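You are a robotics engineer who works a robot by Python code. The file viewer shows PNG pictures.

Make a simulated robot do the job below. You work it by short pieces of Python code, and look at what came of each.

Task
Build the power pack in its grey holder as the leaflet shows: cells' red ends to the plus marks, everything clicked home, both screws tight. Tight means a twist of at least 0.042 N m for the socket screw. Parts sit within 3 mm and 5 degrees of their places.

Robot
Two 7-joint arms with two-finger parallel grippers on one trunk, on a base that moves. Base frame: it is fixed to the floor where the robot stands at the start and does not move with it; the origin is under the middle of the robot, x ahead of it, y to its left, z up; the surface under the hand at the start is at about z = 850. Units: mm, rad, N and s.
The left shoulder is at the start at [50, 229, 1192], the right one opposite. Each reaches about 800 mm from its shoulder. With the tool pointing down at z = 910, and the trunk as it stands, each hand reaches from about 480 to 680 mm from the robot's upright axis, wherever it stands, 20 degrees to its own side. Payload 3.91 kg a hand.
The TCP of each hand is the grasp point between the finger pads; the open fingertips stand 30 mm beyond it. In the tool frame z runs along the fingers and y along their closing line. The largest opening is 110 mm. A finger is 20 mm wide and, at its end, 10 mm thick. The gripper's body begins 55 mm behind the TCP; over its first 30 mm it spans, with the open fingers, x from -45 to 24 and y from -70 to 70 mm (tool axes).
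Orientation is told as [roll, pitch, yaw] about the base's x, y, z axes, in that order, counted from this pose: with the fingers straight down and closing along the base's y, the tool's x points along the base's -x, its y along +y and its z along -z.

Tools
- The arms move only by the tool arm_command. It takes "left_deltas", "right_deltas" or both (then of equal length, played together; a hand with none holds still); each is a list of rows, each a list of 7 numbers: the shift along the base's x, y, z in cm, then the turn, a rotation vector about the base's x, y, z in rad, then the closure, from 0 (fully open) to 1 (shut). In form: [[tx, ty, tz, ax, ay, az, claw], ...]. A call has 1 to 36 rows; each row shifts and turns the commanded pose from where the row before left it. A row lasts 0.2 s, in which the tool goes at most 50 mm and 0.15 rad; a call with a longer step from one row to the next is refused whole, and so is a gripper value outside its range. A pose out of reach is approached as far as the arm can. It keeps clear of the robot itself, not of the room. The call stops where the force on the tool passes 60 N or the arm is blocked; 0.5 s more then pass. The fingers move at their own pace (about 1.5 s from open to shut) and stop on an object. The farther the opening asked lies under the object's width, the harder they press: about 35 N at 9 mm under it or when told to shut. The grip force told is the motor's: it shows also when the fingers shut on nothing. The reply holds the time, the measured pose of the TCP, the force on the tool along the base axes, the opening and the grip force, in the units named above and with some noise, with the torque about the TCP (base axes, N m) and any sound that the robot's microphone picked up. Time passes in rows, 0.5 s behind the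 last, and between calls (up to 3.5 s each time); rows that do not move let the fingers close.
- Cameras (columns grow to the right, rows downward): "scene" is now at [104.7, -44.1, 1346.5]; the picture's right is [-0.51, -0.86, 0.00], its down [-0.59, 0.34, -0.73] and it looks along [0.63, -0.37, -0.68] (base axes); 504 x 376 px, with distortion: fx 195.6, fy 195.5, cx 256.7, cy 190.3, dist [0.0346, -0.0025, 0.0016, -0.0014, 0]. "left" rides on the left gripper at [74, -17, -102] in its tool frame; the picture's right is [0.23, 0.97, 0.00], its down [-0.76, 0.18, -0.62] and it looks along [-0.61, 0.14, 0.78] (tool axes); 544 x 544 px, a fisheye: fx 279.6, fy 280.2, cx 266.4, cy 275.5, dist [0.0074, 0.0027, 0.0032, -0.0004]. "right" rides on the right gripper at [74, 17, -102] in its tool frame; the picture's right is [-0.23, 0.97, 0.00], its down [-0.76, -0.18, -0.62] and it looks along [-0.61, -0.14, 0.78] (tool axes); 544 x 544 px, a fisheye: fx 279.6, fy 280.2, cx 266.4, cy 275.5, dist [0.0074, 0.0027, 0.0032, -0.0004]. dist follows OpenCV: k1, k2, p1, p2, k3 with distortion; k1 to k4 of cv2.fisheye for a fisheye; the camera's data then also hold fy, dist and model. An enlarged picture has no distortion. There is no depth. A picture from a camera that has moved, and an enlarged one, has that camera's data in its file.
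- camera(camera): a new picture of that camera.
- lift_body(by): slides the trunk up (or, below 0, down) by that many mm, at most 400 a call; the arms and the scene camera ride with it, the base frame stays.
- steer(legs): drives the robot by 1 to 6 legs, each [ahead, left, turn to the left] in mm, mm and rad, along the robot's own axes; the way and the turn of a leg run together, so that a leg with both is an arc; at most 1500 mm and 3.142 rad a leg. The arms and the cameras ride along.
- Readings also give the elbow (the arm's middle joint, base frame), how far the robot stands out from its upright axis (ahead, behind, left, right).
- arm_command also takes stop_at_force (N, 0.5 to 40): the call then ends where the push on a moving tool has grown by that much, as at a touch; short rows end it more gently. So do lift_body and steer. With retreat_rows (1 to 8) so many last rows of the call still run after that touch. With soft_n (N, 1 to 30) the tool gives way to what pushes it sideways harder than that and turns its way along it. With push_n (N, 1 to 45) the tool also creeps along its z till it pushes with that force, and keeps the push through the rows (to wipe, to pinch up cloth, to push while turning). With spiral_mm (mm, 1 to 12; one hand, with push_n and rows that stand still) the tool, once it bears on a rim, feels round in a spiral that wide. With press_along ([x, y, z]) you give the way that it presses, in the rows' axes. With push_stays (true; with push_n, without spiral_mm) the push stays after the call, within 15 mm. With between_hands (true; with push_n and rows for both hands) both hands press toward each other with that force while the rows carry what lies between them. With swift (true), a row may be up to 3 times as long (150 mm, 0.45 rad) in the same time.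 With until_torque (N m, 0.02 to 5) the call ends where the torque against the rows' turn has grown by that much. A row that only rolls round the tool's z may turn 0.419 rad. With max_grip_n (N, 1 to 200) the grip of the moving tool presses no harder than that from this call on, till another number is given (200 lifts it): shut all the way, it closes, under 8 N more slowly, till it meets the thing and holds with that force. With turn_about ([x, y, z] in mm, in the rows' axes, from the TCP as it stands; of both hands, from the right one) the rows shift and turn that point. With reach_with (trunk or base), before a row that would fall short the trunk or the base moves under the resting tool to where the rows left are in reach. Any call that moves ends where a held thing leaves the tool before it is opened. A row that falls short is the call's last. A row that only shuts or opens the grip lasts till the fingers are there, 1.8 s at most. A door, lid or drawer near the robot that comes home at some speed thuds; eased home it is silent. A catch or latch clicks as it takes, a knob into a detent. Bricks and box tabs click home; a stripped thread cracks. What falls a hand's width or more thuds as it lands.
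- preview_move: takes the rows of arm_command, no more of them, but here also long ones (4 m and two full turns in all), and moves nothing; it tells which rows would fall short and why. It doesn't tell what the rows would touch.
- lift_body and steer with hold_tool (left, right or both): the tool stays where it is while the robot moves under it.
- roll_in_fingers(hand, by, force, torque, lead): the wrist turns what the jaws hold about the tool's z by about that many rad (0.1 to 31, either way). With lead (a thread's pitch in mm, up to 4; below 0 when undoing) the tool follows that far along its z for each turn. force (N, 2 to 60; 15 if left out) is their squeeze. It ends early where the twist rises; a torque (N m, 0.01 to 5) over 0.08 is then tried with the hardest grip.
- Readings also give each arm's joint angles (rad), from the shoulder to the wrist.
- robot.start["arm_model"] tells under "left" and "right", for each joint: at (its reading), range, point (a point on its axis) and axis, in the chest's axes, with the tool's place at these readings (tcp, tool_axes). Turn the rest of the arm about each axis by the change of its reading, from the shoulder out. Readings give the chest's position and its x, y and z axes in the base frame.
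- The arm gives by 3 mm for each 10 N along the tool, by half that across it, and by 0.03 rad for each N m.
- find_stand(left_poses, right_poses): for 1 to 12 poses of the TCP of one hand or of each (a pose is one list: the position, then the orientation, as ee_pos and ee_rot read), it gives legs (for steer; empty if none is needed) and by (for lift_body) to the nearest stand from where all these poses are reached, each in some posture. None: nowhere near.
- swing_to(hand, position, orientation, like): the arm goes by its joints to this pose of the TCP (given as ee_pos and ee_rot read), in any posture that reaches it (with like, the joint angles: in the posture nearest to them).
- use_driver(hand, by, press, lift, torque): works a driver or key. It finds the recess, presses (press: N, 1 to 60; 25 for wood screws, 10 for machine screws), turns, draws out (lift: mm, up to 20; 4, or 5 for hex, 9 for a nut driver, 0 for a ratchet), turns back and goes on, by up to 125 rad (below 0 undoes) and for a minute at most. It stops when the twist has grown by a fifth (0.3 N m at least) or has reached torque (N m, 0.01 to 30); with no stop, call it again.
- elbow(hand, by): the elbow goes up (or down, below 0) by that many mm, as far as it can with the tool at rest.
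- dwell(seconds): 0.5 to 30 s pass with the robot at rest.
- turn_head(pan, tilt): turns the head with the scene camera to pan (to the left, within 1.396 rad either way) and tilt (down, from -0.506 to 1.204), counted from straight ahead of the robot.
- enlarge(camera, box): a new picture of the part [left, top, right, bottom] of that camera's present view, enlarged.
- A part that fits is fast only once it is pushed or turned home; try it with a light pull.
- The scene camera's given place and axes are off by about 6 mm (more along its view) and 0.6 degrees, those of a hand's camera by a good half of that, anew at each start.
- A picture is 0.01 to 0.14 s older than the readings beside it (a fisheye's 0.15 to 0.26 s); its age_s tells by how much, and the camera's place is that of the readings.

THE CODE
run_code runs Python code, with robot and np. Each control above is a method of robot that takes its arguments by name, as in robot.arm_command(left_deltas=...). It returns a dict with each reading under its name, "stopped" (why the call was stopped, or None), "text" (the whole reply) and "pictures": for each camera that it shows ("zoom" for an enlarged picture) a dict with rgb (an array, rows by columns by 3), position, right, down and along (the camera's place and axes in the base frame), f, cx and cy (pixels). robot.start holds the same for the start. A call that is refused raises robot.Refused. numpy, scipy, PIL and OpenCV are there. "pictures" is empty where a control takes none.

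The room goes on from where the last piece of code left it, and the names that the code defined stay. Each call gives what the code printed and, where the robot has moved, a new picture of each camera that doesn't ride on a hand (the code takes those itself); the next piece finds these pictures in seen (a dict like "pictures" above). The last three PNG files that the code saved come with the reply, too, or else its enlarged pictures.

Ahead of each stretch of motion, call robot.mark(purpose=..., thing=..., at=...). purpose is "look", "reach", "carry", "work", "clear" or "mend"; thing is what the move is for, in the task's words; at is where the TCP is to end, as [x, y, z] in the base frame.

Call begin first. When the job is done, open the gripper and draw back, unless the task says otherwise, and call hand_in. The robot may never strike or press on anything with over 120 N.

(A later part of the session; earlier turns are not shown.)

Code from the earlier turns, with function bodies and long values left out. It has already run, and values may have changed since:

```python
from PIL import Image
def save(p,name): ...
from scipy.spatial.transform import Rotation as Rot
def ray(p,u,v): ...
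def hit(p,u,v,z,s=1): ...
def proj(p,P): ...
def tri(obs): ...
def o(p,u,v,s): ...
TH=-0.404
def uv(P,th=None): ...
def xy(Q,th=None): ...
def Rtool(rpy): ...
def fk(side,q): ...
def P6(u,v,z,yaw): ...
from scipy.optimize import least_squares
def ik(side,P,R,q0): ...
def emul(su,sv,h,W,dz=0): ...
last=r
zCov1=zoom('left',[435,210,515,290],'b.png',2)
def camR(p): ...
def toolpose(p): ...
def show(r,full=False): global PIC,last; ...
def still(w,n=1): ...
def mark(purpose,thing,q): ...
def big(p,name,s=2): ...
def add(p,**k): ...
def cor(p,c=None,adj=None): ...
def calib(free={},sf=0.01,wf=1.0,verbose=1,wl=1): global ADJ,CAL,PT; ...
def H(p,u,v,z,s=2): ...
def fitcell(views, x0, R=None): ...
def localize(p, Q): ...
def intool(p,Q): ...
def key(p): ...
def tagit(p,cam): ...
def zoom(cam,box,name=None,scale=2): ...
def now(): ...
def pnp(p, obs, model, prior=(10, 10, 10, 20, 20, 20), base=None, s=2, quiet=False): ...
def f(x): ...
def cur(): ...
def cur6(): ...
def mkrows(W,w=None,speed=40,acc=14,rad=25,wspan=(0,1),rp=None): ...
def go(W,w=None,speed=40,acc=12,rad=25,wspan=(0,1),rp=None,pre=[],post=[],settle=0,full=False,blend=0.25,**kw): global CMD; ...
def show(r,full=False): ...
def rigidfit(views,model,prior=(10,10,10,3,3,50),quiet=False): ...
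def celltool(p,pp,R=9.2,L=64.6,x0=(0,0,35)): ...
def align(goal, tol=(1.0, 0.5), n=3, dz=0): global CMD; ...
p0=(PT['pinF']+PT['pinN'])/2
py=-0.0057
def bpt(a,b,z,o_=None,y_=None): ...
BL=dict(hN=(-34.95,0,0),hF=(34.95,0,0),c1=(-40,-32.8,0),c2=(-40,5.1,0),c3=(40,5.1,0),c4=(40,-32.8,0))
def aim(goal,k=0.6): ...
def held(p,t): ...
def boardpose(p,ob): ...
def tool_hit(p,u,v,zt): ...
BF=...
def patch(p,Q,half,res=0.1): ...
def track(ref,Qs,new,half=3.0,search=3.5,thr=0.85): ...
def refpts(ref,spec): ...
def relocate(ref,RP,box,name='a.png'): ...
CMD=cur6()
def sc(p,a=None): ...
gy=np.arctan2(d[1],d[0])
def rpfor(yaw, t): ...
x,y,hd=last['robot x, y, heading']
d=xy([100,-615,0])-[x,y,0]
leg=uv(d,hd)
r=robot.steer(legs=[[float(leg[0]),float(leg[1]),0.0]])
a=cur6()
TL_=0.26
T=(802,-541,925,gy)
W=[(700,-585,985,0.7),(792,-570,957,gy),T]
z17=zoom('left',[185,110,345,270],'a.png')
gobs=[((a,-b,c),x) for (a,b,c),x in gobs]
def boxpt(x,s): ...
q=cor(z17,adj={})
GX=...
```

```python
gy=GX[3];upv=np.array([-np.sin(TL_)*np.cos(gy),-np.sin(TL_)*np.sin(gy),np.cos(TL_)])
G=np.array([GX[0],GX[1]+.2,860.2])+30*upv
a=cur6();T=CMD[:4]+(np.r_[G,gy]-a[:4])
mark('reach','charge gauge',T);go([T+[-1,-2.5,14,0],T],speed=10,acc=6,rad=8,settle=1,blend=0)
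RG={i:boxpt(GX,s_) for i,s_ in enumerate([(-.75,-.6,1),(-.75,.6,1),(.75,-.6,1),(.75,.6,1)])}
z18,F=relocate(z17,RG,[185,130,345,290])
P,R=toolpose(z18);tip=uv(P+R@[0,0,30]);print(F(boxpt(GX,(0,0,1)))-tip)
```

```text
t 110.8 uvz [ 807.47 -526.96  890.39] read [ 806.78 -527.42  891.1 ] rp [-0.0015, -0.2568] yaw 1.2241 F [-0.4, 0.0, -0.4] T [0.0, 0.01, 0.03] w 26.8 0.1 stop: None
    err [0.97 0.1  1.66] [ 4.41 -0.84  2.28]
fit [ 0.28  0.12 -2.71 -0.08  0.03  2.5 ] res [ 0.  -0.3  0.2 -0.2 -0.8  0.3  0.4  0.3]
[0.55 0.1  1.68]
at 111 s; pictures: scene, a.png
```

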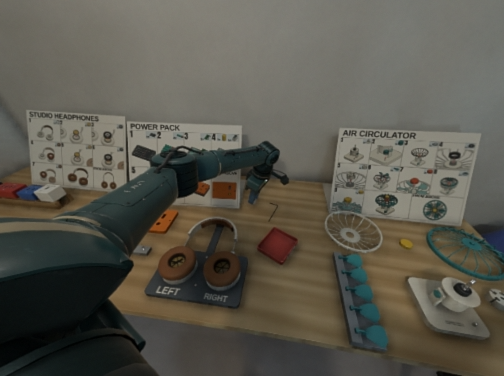

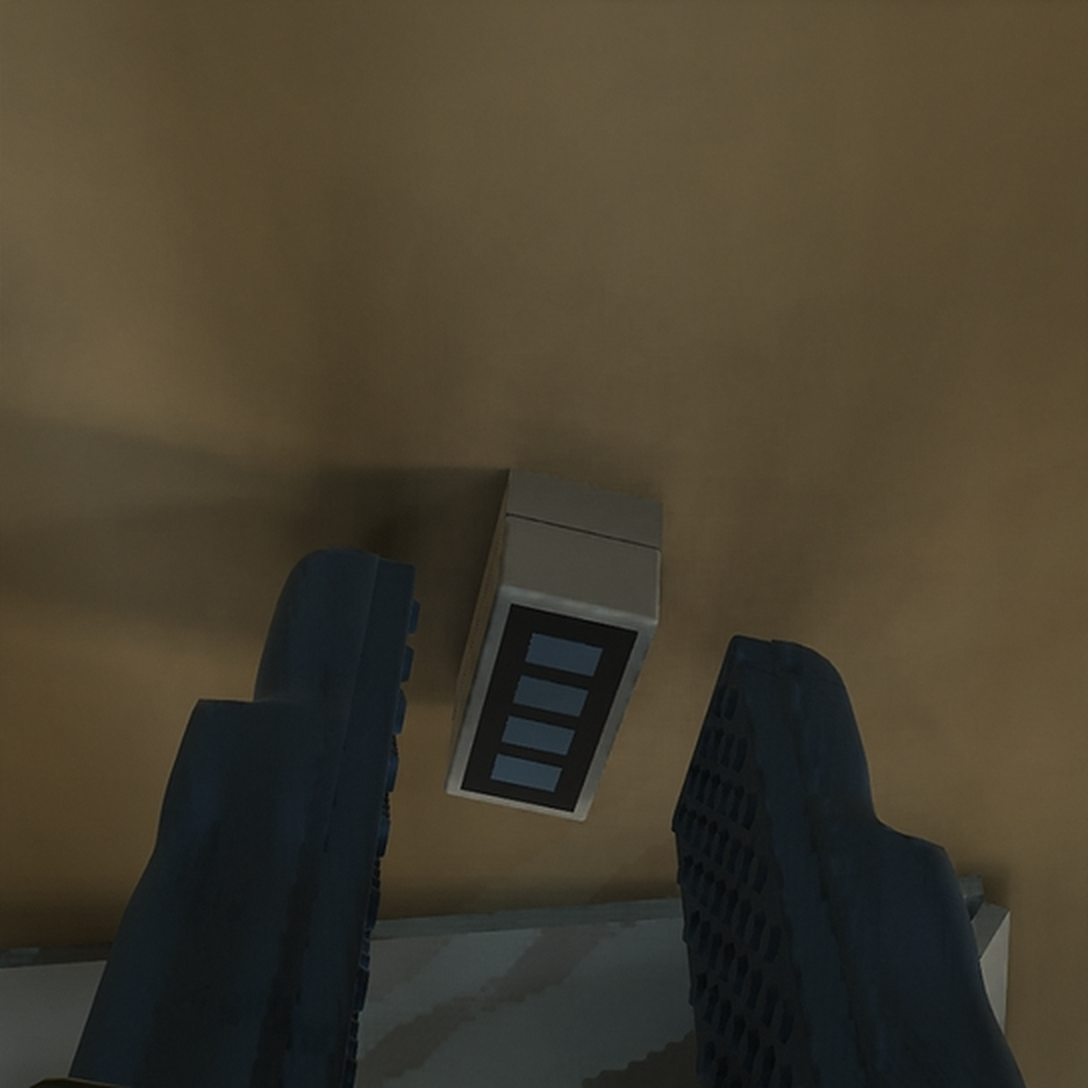

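```python
T=CMD[:4]+[0.3,0,-2.5,0]
mark('reach','charge gauge',T);go([T],post=still(0),blend=0)
z19=zoom('left',[185,130,345,290],'a.png');zs=zoom('scene',[230,175,280,212],'b.png');PICK=cur6()
```

```text
t 111.7 uvz [ 807.4  -526.04  887.39] read [ 807.29 -527.85  888.  ] rp [-0.0026, -0.258] yaw 1.2236 F [-0.1, -0.9, 0.3] T [-0.01, 0.01, -0.01] w 13.0 35.3 stop: None
    err [0.6  1.01 1.16] [ 3.9  -1.92  1.08]
at 112 s; pictures: scene, a.png, b.png
```

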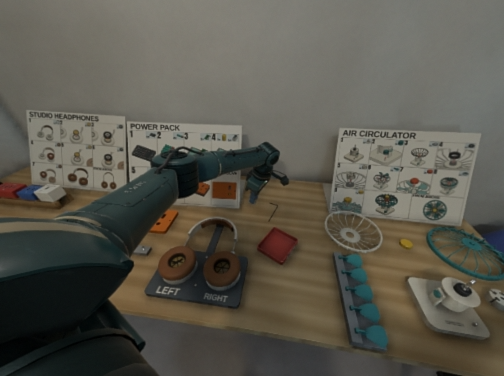

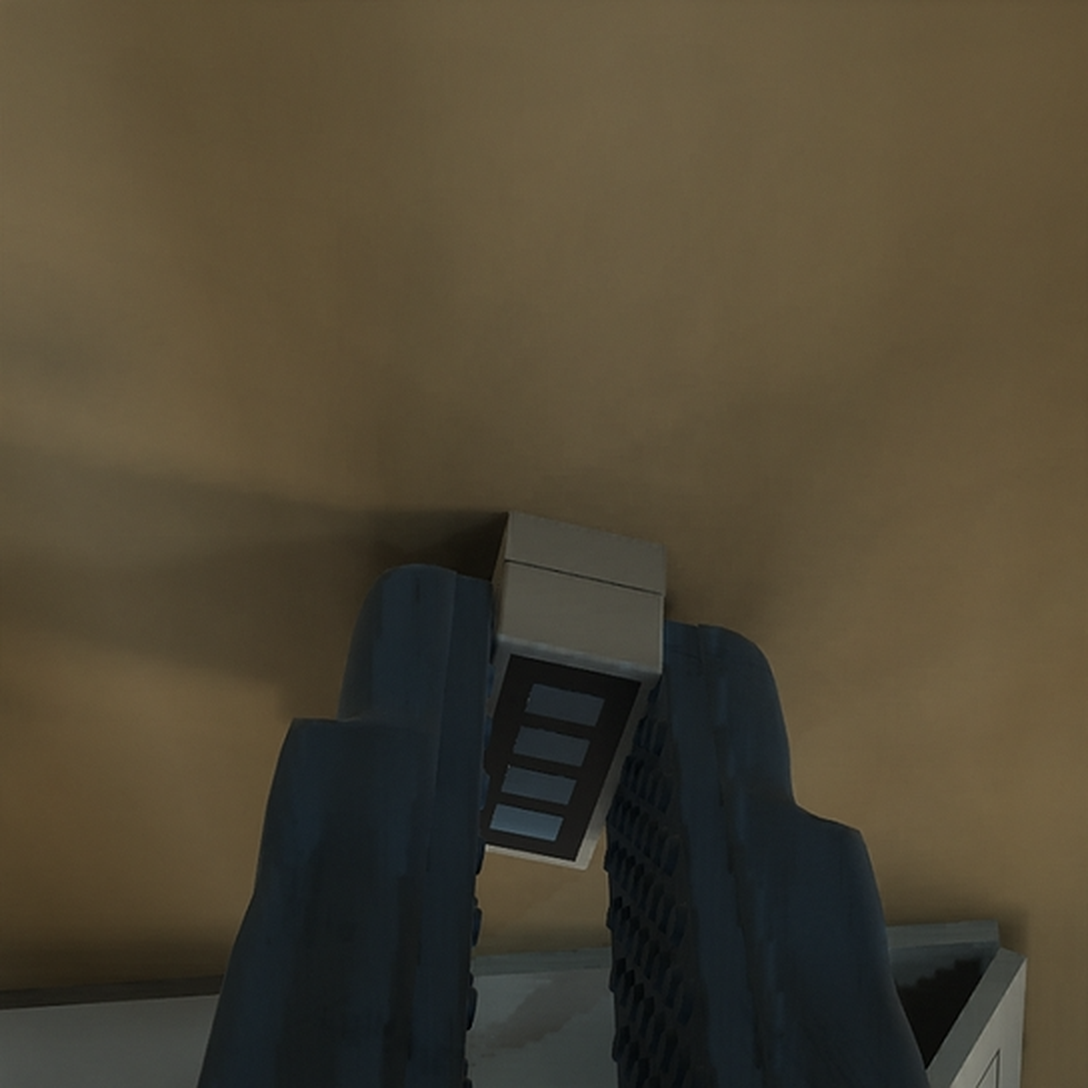

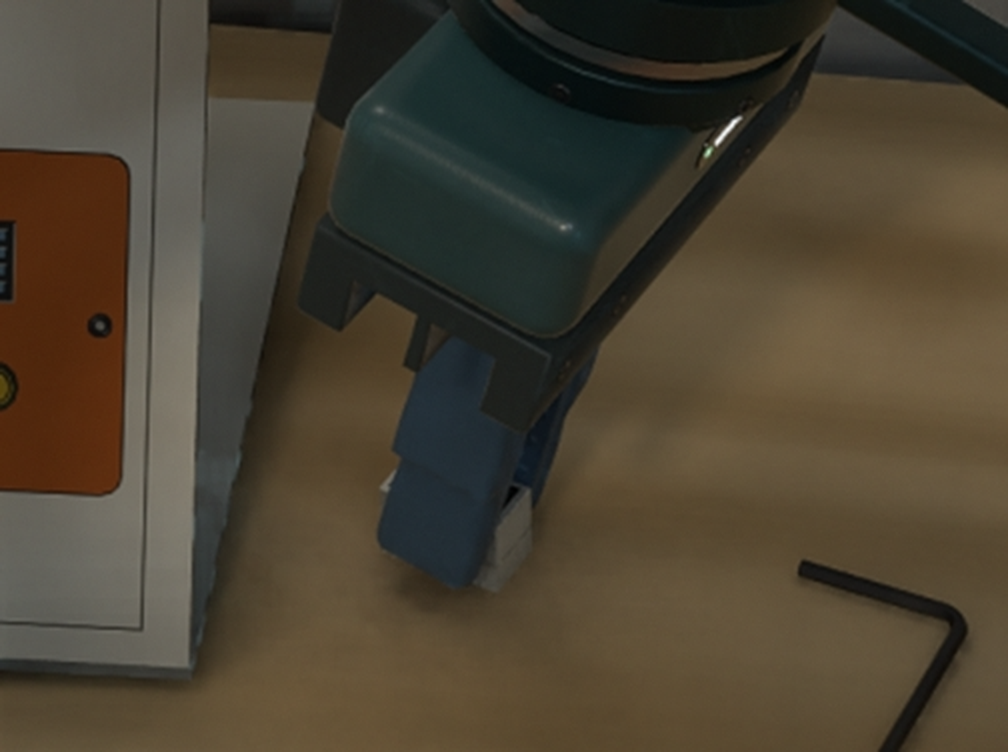

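```python
GM=np.array([GX[0],GX[1],849.5,gy,26,14,15.9])
go19={(-1,-1,0):(509,511),(-1,1,0):(667,548),(-1,-1,1):(495,636),(-1,1,1):(662,675),(1,1,1):(585,871)}
F=rigidfit([(z19,go19)],{k:boxpt(GM,k) for k in go19},prior=(5,5,1.5,2,2,10))
P,R=toolpose(z19);gt=R.T@(xy(F(boxpt(GM,(0,0,0))))-P);print(gt,F(boxpt(GM,(0,0,1)))-uv(P+R@[0,0,30]))
for x in [(511,603),(638,631),(573,812),(461,789),(531,632),(603,647),(555,791),(491,778)]: print(uv(H(z18,*x,864.5)-GM[:3],gy))
Hc=BF((PT['hd1']+PT['hd2']+PT['hd3']+PT['hd4'])/4);print(Hc)
rp=PICK[4:];Rw=Rtool([rp[0],rp[1],TH-0.006]);G=uv(xy(Hc+[0,0,20])-Rw@gt);T=(G[0],G[1],G[2],-0.006)
W=[(CMD[0]-5,CMD[1]-25,950,CMD[3]),(700,-560,985,0.8),(580,-330,985,0.1),(T[0],T[1]-15,955,T[3]),T]
print(T,robot.preview_move(left_deltas=mkrows(W,rad=40)[0])['text'])
mark('carry','charge gauge',T);go(W,rad=40,settle=2,full=True)
z20=zoom('left',[165,110,365,310],'a.png');big(PIC,'c.png')
```

```text
fit [-0.    1.51  0.58 -1.59  0.46 -6.36] res [ 0.6  1.  -1.2  0.1 -0.  -0.8  0.2 -3.   0.   2. ]
[ 1.55 -0.12 38.19] [0.34 0.54 7.58]
[-12.31  -5.79  15.  ]
[-12.28   5.05  15.  ]
[10.46  4.9  15.  ]
[10.39 -5.83 15.  ]
[-9.75 -3.54 15.  ]
[-9.81  2.67 15.  ]
[ 8.19  2.65 15.  ]
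[ 8.19 -3.41 15.  ]
[511.88 -96.08 864.89]
(np.float64(503.63754876251045), np.float64(-95.813075924387), np.float64(922.2081730023153), -0.006) every row is in reach
t 116.2 uvz [503.19 -96.18 922.9 ] read [503.87 -96.17 922.9 ] rp [0.0059, -0.2545] yaw -0.0096 F [0.5, 0.6, 0.1] T [0.0, 0.01, 0.0] w 13.0 34.6 stop: None
    ['left_mean force: [0.44, 0.21, -0.06]', "left joints allow a turn about the tool's z of: [2.793, -2.967]"]
    q [1.496, 2.323, -1.859, 1.813, 1.55, -0.972, -0.066] elbow [ 178.26 -132.82 1209.3 ] chest [-150.5, -608.8, 1199.9]
    err [-0.45 -0.37  0.7 ] [-3.61  6.61  4.48]
at 116 s; pictures: scene, a.png, c.png
```

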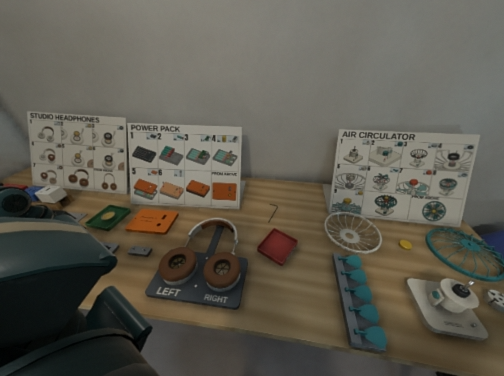

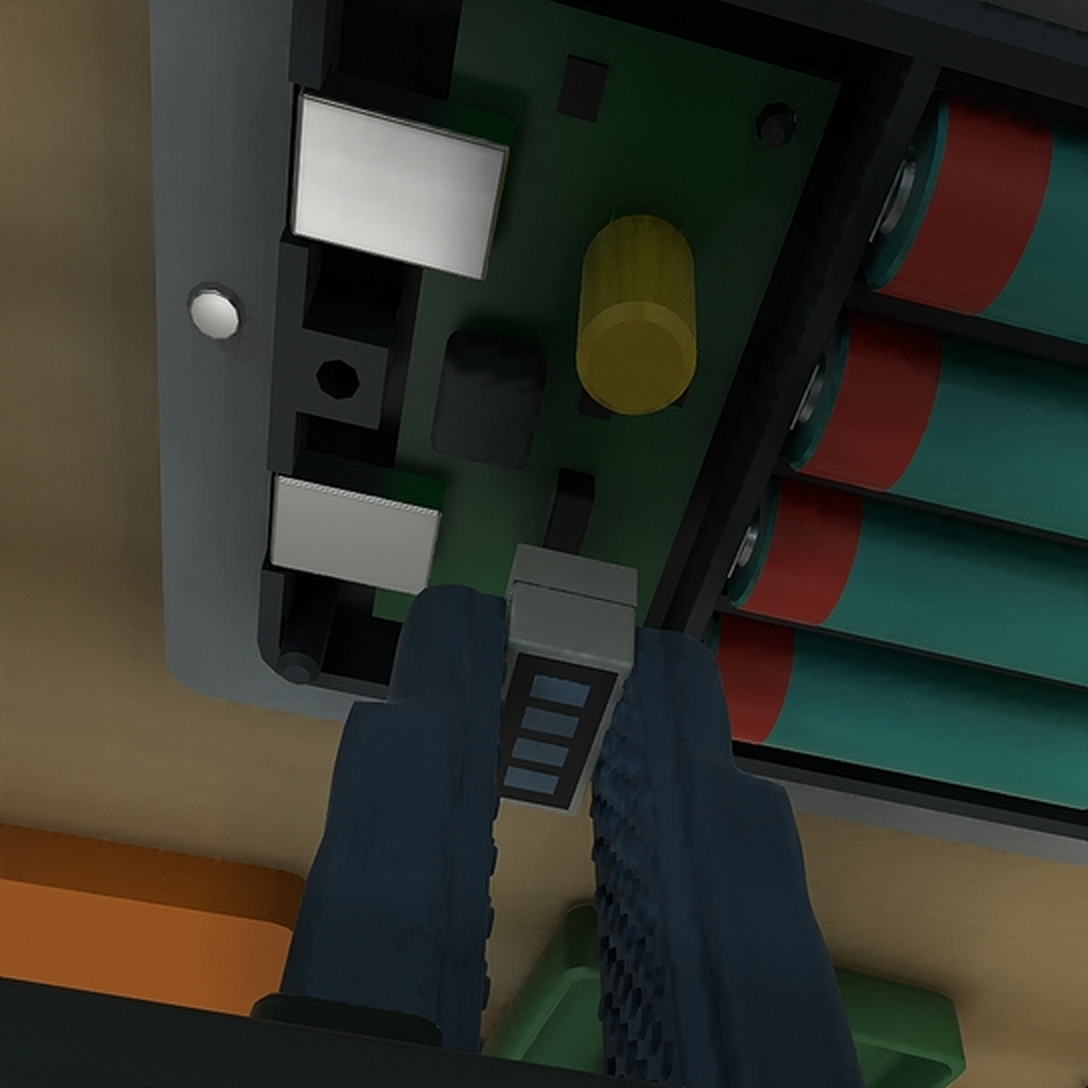

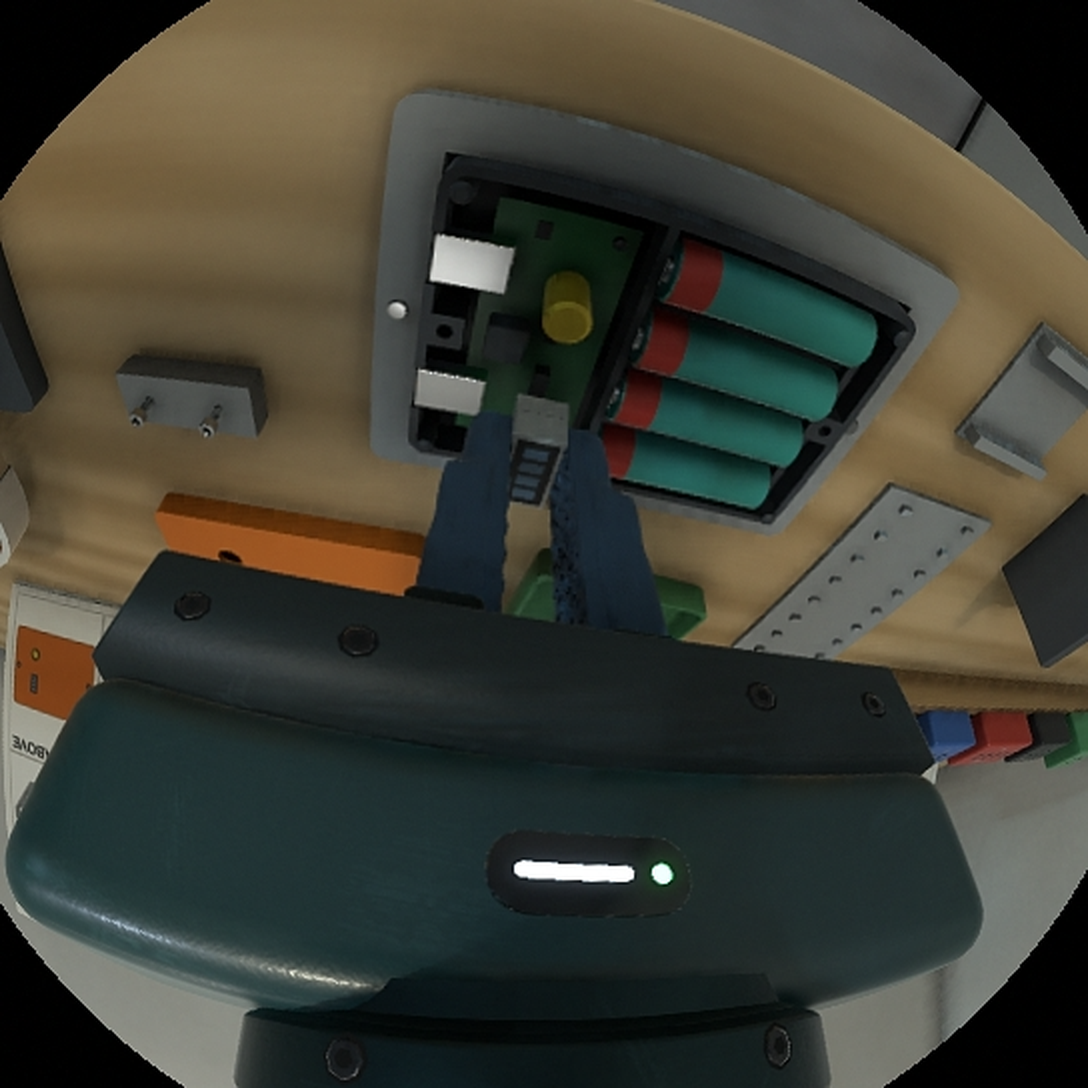

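```python
for n in ['a1','a4','b1','b4']: PT[n]=np.r_[p0[:2],860.7]+xy(BL[n],py)
BF=rigidfit([(z20,dict(holeR=(338,379),postRf=(298,670),a1=(302,94),a2=(510,146),a3=(483,280),a4=(294,234),b1=(277,477),b2=(440,513),b4=(271,563),c2=(840,82),pinN=(779,129)))],PT)
zb_=BF(PT['c2'])[2]
Hc=BF(np.r_[p0[:2],860.7]+xy([17.2,-10.1,5],py));print(Hc,H(z20,560,467,zb_),H(z20,595,474,zb_))
Rg=Rtool([PICK[4],PICK[5],TH+PICK[3]]).T@Rot.from_euler('z',TH+PICK[3]).as_matrix()  # gauge axes in tool
def gpt(p,q): return held(p,gt+Rg@np.array(q))
ob={(-11.5,-5.5,16):(517,653),(-11.5,5.5,16):(617,673),(11.5,5.5,16):(567,810),(-13,-7,0):(517,543),(-13,7,0):(638,569)}
Fg=rigidfit([(z20,ob)],{k:gpt(z20,k) for k in ob},prior=(2,2,1,3,3,10))
d=Hc-gpt(z20,(0,0,0));print(d)
sy=py+BF.x[5]/1000;a=cur6();print(sy,a)
R20=refpts(z20,[(338,379,zb_+7.7),(302,94,zb_+7),(510,146,zb_+7),(483,280,zb_+7),(294,234,zb_+7),(277,477,zb_+7),(440,513,zb_+7),(271,563,zb_+7),(840,82,zb_),(777,125,zb_+.5),(583,88,zb_+.6)])
T=CMD[:4]+[d[0],d[1],d[2]+3,sy-a[3]]
mark('carry','charge gauge',T);go([T],speed=6,acc=3,settle=2,blend=0,rp=CMD[4:]+.7*(PICK[4:]-a[4:]))
z21,F=relocate(z20,R20,[165,110,365,310]);d=F(Hc)-gpt(z21,(0,0,0));print(d)
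```

```text
fit [-0.07 -0.5   1.22 -1.11  1.63 -5.69] res [-4.5  0.5 -1.4  3.8  2.1 -1.1 -3.1  0.7 -0.6  0.1  1.1 -0.5  2.6 -0.8
 -0.3 -1.5  3.1  0.9  2.  -2.3 -2.4  3.4]
[510.5  -96.13 866.86] [502.9  -98.14 861.93] [502.8  -93.56 861.93]
fit [-0.7  -0.1   0.7  -0.13  1.18 -4.4 ] res [-0.1 -1.4  0.1 -0.1  0.6  0.2  0.1  0.1 -0.8  1.1]
[ -0.81   0.01 -18.7 ]
-0.011392640000280084 [503.19 -96.18 922.9   -0.01   0.01  -0.25]
t 117.5 uvz [503.88 -97.09 910.32] read [502.83 -97.05 910.1 ] rp [-0.0046, -0.2576] yaw -0.0077 F [-0.4, 0.8, 2.7] T [-0.03, 0.02, 0.0] w 13.0 34.8 stop: None
    ['left_mean force: [0.21, 1.1, 3.07]']
    err [ 1.16 -1.2   3.64] [1.02 0.38 2.72]
fit [ 0.04 -0.69  1.48 -0.24 -0.13 -1.12] res [ 0.2 -0.3 -0.2 -0.1 -0.8 -0.   0.1 -0.1 -0.4 -0.5  0.2 -0.4  6.2  1.7
  0.  -0.6 -0.1 -0.1  0.1  0.6 -0.1  0.5]
[-1.55  0.59 -4.66]
at 118 s; pictures: scene, a.png
```

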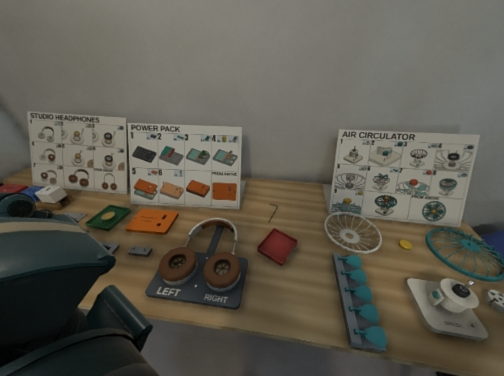

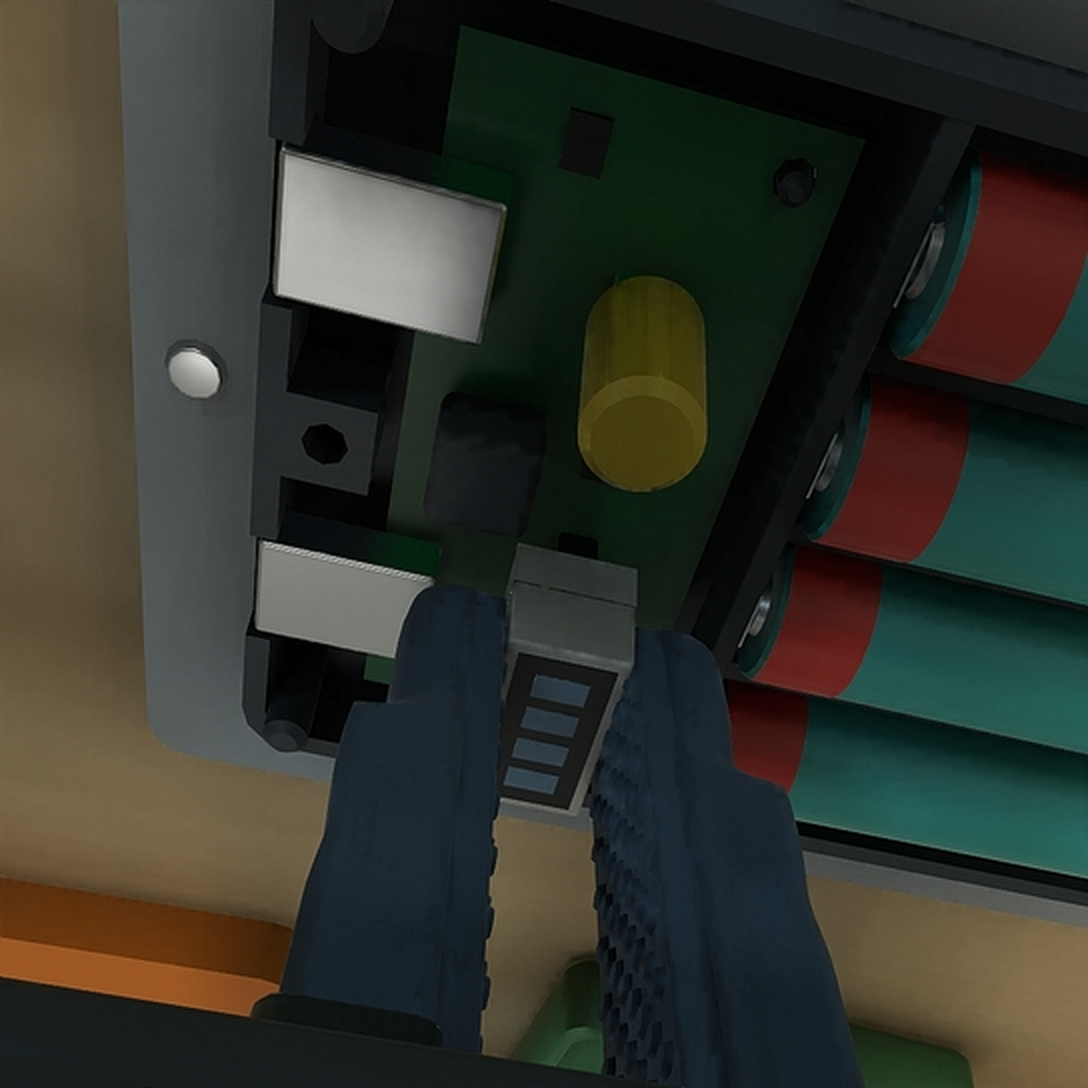

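```python
r=robot.dwell(seconds=0.6);show(r,True)
z21,F=relocate(z20,R20,[165,110,365,310],None);d=F(Hc)-gpt(z21,(0,0,0));print(d)
z=zoom('left',[225,170,315,260]);im=(255*(z['rgb']/255.)**.55).astype(np.uint8);Image.fromarray(im).resize((1088,1088),Image.LANCZOS).save('a.png')
big(PIC,'b.png');big(robot.camera(camera='right')['pictures']['right'],'c.png')
```

```text
t 118.1 uvz [503.37 -96.03 908.17] read [503.26 -96.54 906.5 ] rp [-0.0022, -0.2566] yaw -0.0066 F [0.7, -0.2, -0.3] T [-0.01, 0.02, 0.0] w 13.0 34.5 stop: None
    ['left_mean force: [0.05, -0.17, 0.96]']
    q [1.51, 2.309, -1.911, 1.794, 1.546, -0.93, -0.072] elbow [ 178.1  -131.69 1206.  ] chest [-150.4, -608.6, 1199.9]
fit [-0.67  0.69  0.77 -0.15  0.03 -0.17] res [ 0.  -0.3 -0.3 -0.3  0.1 -0.2  0.  -0.3 -0.3 -0.4 -0.3 -0.3 13.1  3.2
  0.5 -0.2 -0.2  0.  -0.6  0.3  0.3  0.6]
[-1.73  0.84 -3.21]
at 118 s; pictures: scene, a.png, b.png, c.png
```

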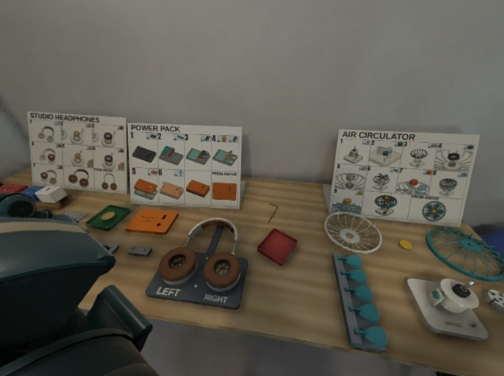

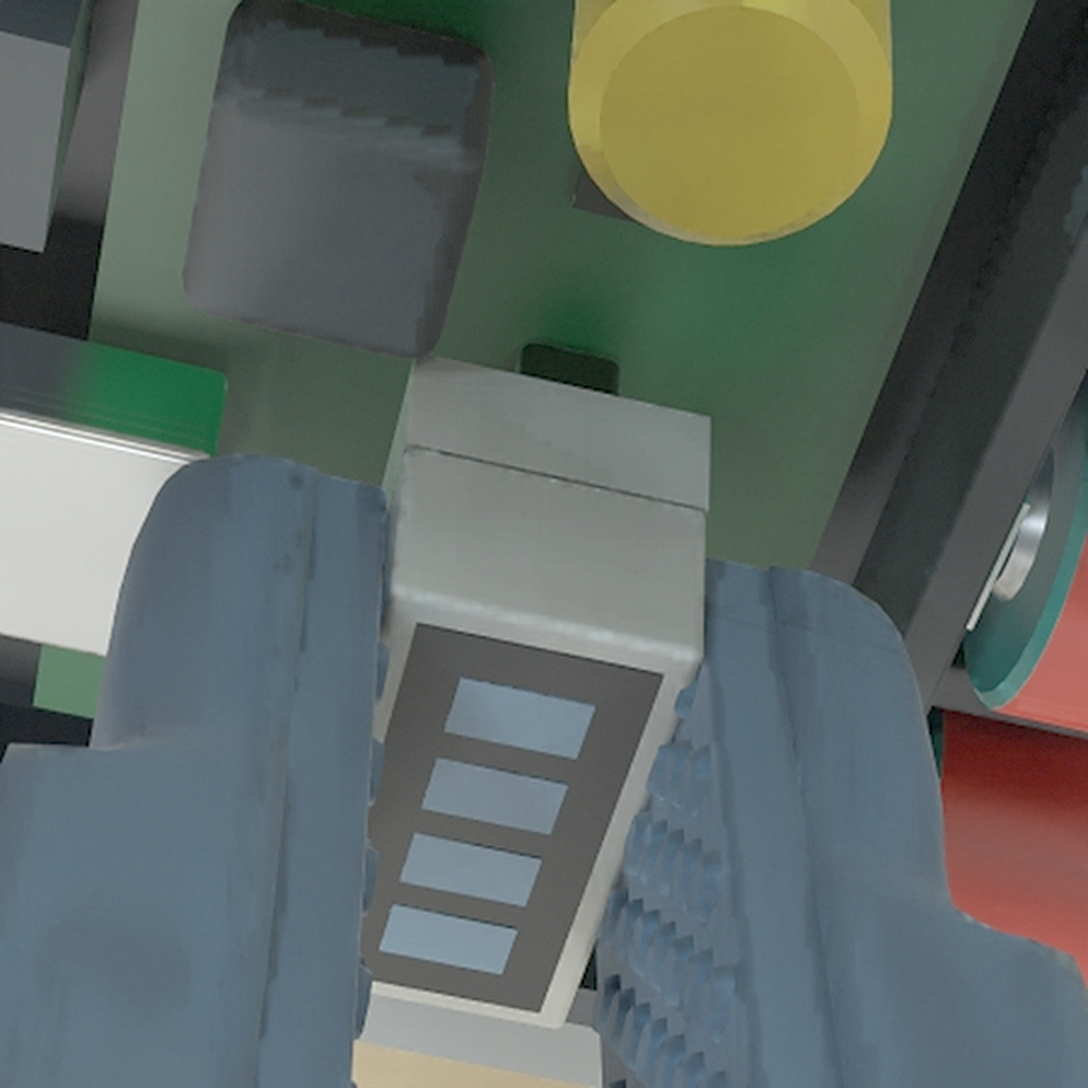

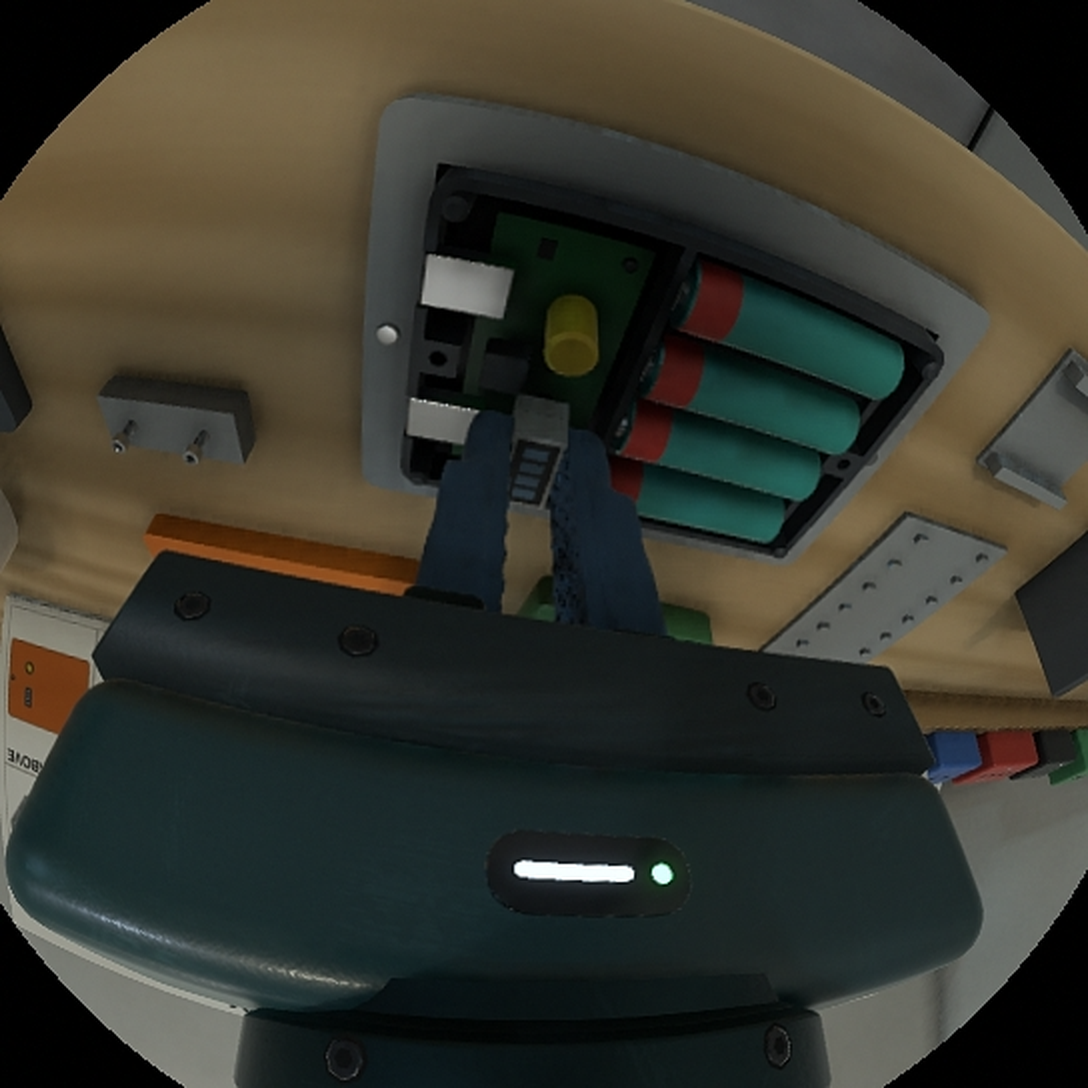

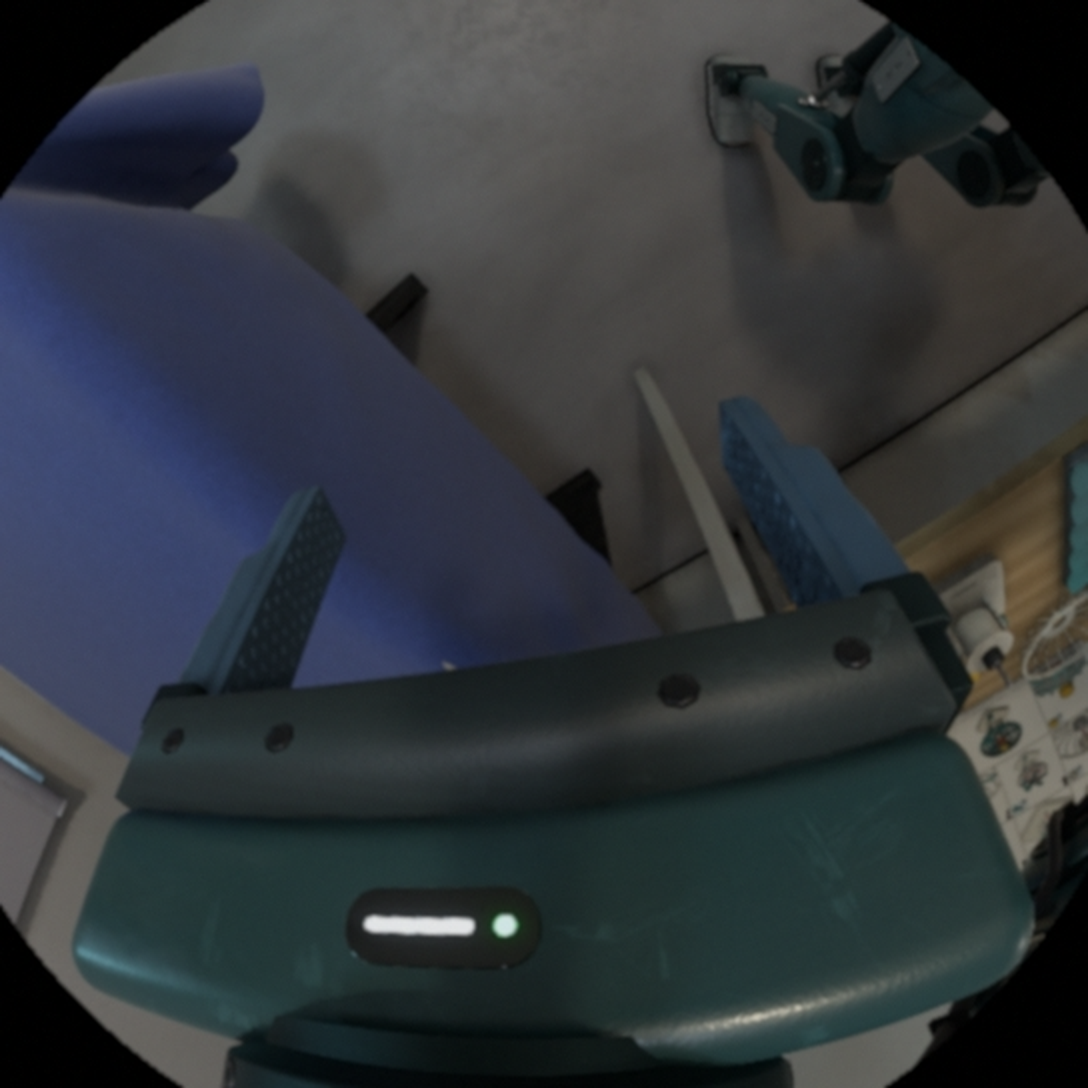

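```python
gt=gt+Rg@np.array([-0.35,-0.05,0.35])
d=F(Hc)-gpt(z21,(0,0,0));T=CMD[:4]+[d[0],d[1],-1.8,0]
mark('carry','charge gauge',T);go([T],speed=3,acc=3,settle=3,blend=0)
R20.pop(6)
z21,F=relocate(z20,R20,[165,110,365,310],None);d=F(Hc)-gpt(z21,(0,0,0));print(d)
if np.linalg.norm(d[:2])<0.9:
    T=CMD[:4]+[d[0]*.7,d[1]*.7,-9,0]
    mark('work','charge gauge',T);go([T+[0,0,8,0],T],speed=1.5,acc=1.5,rad=.5,stop_at_force=6)
    z21,F=relocate(z20,R20,[165,110,365,310]);d=F(Hc)-gpt(z21,(0,0,0));print(d)
```

```text
t 119.0 uvz [503.19 -96.54 906.69] read [503.01 -96.21 906.8 ] rp [-0.0046, -0.2634] yaw -0.005 F [3.1, -1.4, 0.4] T [-0.04, -0.15, 0.09] w 13.0 35.4 stop: None
    ['left_mean force: [2.91, -1.3, 0.96]']
    err [ 1.86 -1.54  1.8 ] [ 3.64  0.4  -3.06]
fit [-0.43 -0.3   0.68 -0.15 -0.32  1.2 ] res [ 0.3 -0.1 -0.4  0.  -0.4  0.9  0.  -0.3 -0.2 -0.1  0.1 -0.2  0.2 -0.8
  0.4 -0.2  0.1  0.1 -0.   0.5]
[-1.24  0.53 -2.21]
at 119 s; pictures: scene, 379_zoom.png
```

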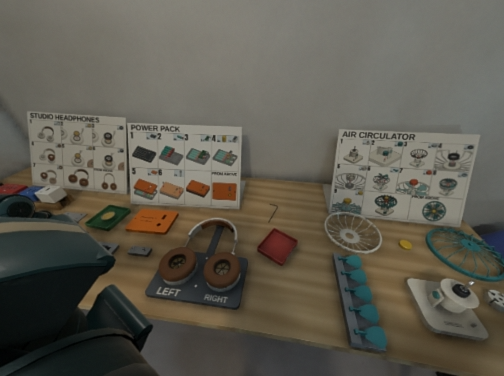

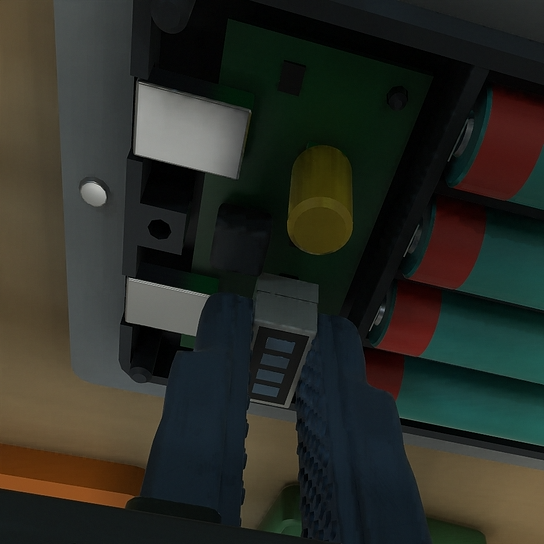

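```python
T=CMD[:4]+[0.1,0.85,0.3,0]
mark('mend','charge gauge',T);go([T],speed=3,acc=3,settle=3,blend=0)
z21,F=relocate(z20,R20,[165,110,365,310],None);d=F(Hc)-gpt(z21,(0,0,0));print(d)
def gam(z,name='a.png',g=.55): Image.fromarray((255*(z['rgb']/255.)**g).astype(np.uint8)).resize((z['rgb'].shape[1]*2,z['rgb'].shape[0]*2),Image.LANCZOS).save(name); return z
z=gam(zoom('left',[225,170,315,260]))
```

```text
t 119.9 uvz [503.88 -96.16 906.81] read [503.08 -95.86 906.9 ] rp [-0.0057, -0.2597] yaw -0.0053 F [1.4, -1.3, -0.2] T [-0.02, -0.08, 0.06] w 13.0 35.2 stop: None
    ['left_mean force: [2.23, -1.76, -0.33]']
    err [ 2.45 -2.01  1.62] [ 3.36 -0.7   0.62]
fit [ 0.13 -0.29  0.76 -0.16 -0.14  2.8 ] res [ 0.5  0.2 -0.7  0.3 -0.2 -0.3  0.1 -0.3 -0.2 -0.8  0.5  0.3 -0.  -0.5
  0.2  0.1 -0.1  0.6 -0.1  0.2]
[-1.26  0.25 -2.24]
at 120 s; pictures: scene, a.png
```

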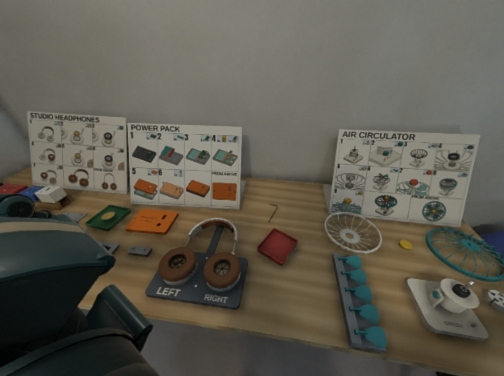

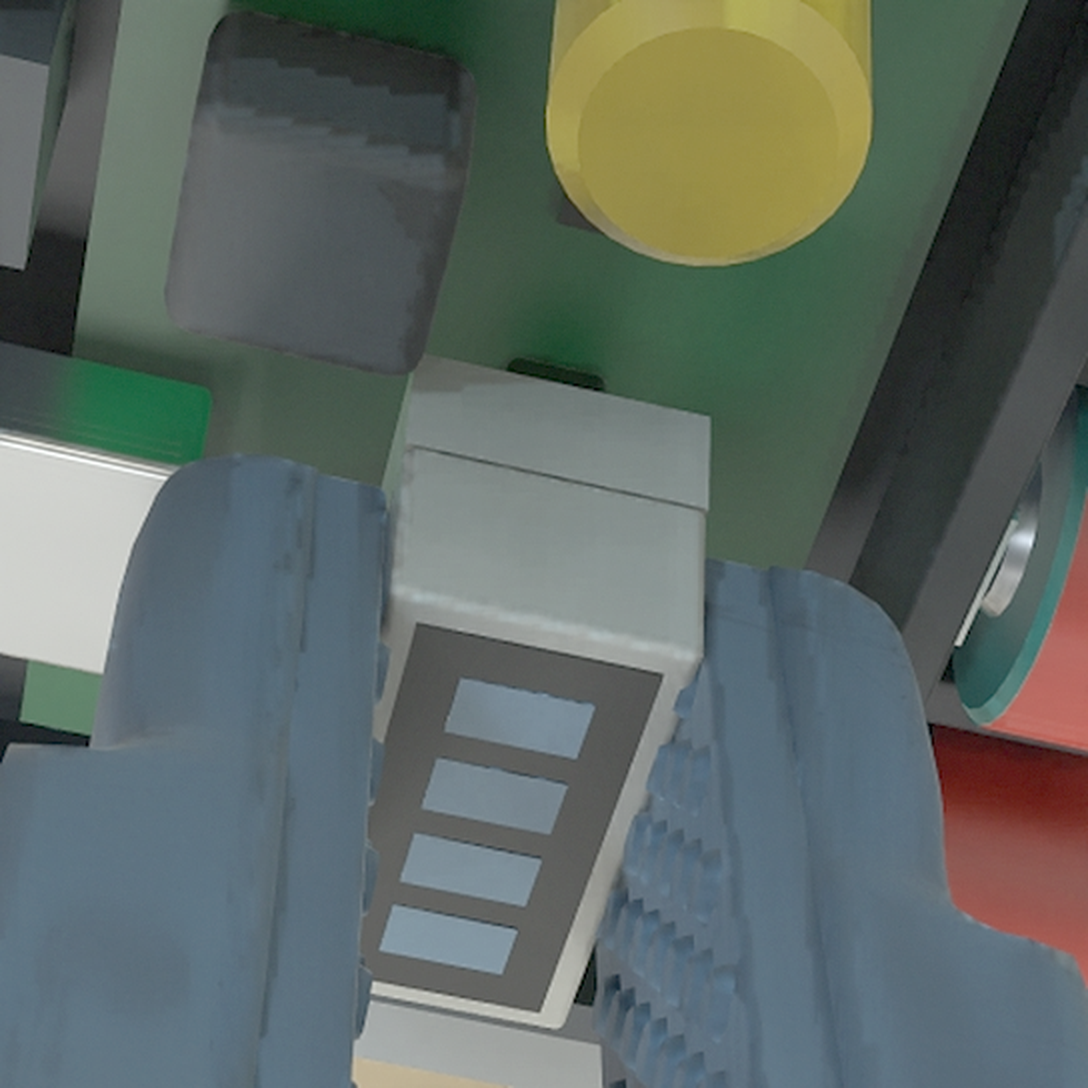

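```python
O20=BF(np.r_[p0[:2],860.7])
def B20(u,v,h): return uv(uv(hit(cor(z20,adj={}),u,v,O20[2]+h,2))-O20,sy)
print('near bottom',B20(470,333,0),B20(530,346,0),'left',B20(449,340,0),'right',B20(546,360,0))
for h in (7,8,9,10): print(h,'far top',B20(475,460,h),'left',B20(433,435,h),'right',B20(530,455,h))
Oz=F(O20);syz=sy+F.x[5]/1000
def Bz(u,v,h): return uv(uv(hit(cor(z,adj={}),u,v,Oz[2]+h,2))-Oz,syz)
print('near bottom',Bz(340,35,0),Bz(208,35,0),Bz(476,90,0))
for h in (7,8,9,10): print(h,Bz(290,353,h),Bz(166,290,h),Bz(427,345,h),'gauge',Bz(711,416,h),Bz(415,355,h))
print('header',Bz(512,360,0),Bz(603,379,0))
cv_={n:H(zCov1,*x,862) for n,x in dict(R=(184,641),L=(804,529),w1=(297,638),w2=(351,630),w3=(323,711),w4=(272,717),bt=(356,544)).items()}
d=cv_['L']-cv_['R'];cy=np.arctan2(-d[0],d[1]);print(cv_['L'],cv_['R'],cy,np.linalg.norm(d))
for n in cv_: print(n,uv(cv_[n]-cv_['R'],cy)+[0,-40.9,0])
```

```text
near bottom [ -5.   -26.43   0.  ] [ -5.19 -19.27   0.  ] left [ -3.54 -28.69   0.  ] right [ -3.96 -17.06   0.  ]
7 far top [  6.75 -23.14   7.  ] left [  4.69 -28.62   7.  ] right [  4.39 -16.8    7.  ]
8 far top [  6.08 -23.17   8.  ] left [  4.04 -28.61   8.  ] right [  3.73 -16.88   8.  ]
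9 far top [  5.41 -23.21   9.  ] left [  3.38 -28.6    9.  ] right [  3.08 -16.96   9.  ]
10 far top [  4.74 -23.24  10.  ] left [  2.73 -28.59  10.  ] right [  2.43 -17.04  10.  ]
near bottom [ -4.85 -23.3    0.  ] [ -3.35 -28.98   0.  ] [ -3.77 -16.9    0.  ]
7 [  7.05 -22.79   7.  ] [  5.17 -28.8    7.  ] [  4.96 -16.8    7.  ] gauge [ 5.33 -3.29  7.  ] [  5.64 -17.22   7.  ]
8 [  6.28 -22.82   8.  ] [  4.41 -28.78   8.  ] [  4.21 -16.88   8.  ] gauge [ 4.57 -3.48  8.  ] [  4.88 -17.3    8.  ]
9 [  5.52 -22.85   9.  ] [  3.66 -28.76   9.  ] [  3.46 -16.96   9.  ] gauge [ 3.82 -3.67  9.  ] [  4.13 -17.37   9.  ]
10 [  4.75 -22.88  10.  ] [  2.91 -28.73  10.  ] [  2.71 -17.04  10.  ] gauge [ 3.07 -3.86 10.  ] [  3.37 -17.45  10.  ]
header [  9.96 -12.11   0.  ] [ 9.87 -7.59  0.  ]
[ 660.78 -131.96  862.  ] [ 661.81 -256.91  862.  ] 0.008255253015778183 124.95639254976791
R [  0.  -40.9   0. ]
L [ 0.   84.06  0.  ]
w1 [  5.18 -16.05   0.  ]
w2 [ 5.68 -4.71  0.  ]
w3 [29.11 -4.5   0.  ]
w4 [ 28.19 -15.67   0.  ]
bt [-18.93 -10.21   0.  ]
at 120 s; pictures: none, as the robot has not moved
```

```python
T=CMD[:4]+[0.3,0.6,0.0,0]
mark('mend','charge gauge',T);go([T],speed=3,acc=3,settle=3,blend=0)
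z21,F=relocate(z20,R20,[165,110,365,310],None);d=F(Hc)-gpt(z21,(0,0,0));print(d)
z=gam(zoom('left',[225,170,315,260]))
```

```text
t 120.8 uvz [502.43 -94.51 906.21] read [502.19 -95.04 905.6 ] rp [-0.0025, -0.2551] yaw -0.0081 F [-0.3, 0.3, -0.6] T [-0.01, -0.03, -0.02] w 13.0 34.8 stop: None
    ['left_mean force: [-0.48, -0.25, -0.24]']
    err [ 0.7  -0.96  1.03] [0.55 2.54 5.23]
fit [ 0.01 -0.06  0.34 -0.04 -0.05  1.17] res [ 0.1  0.5 -0.4 -0.2  0.1  0.8  0.5 -0.8 -0.2 -0.7  0.1  0.1  0.2 -0.2
 -0.1 -0.1 -0.2  0.1  0.2  0.5]
[ 0.26 -1.32 -2.02]
at 121 s; pictures: scene, a.png
```

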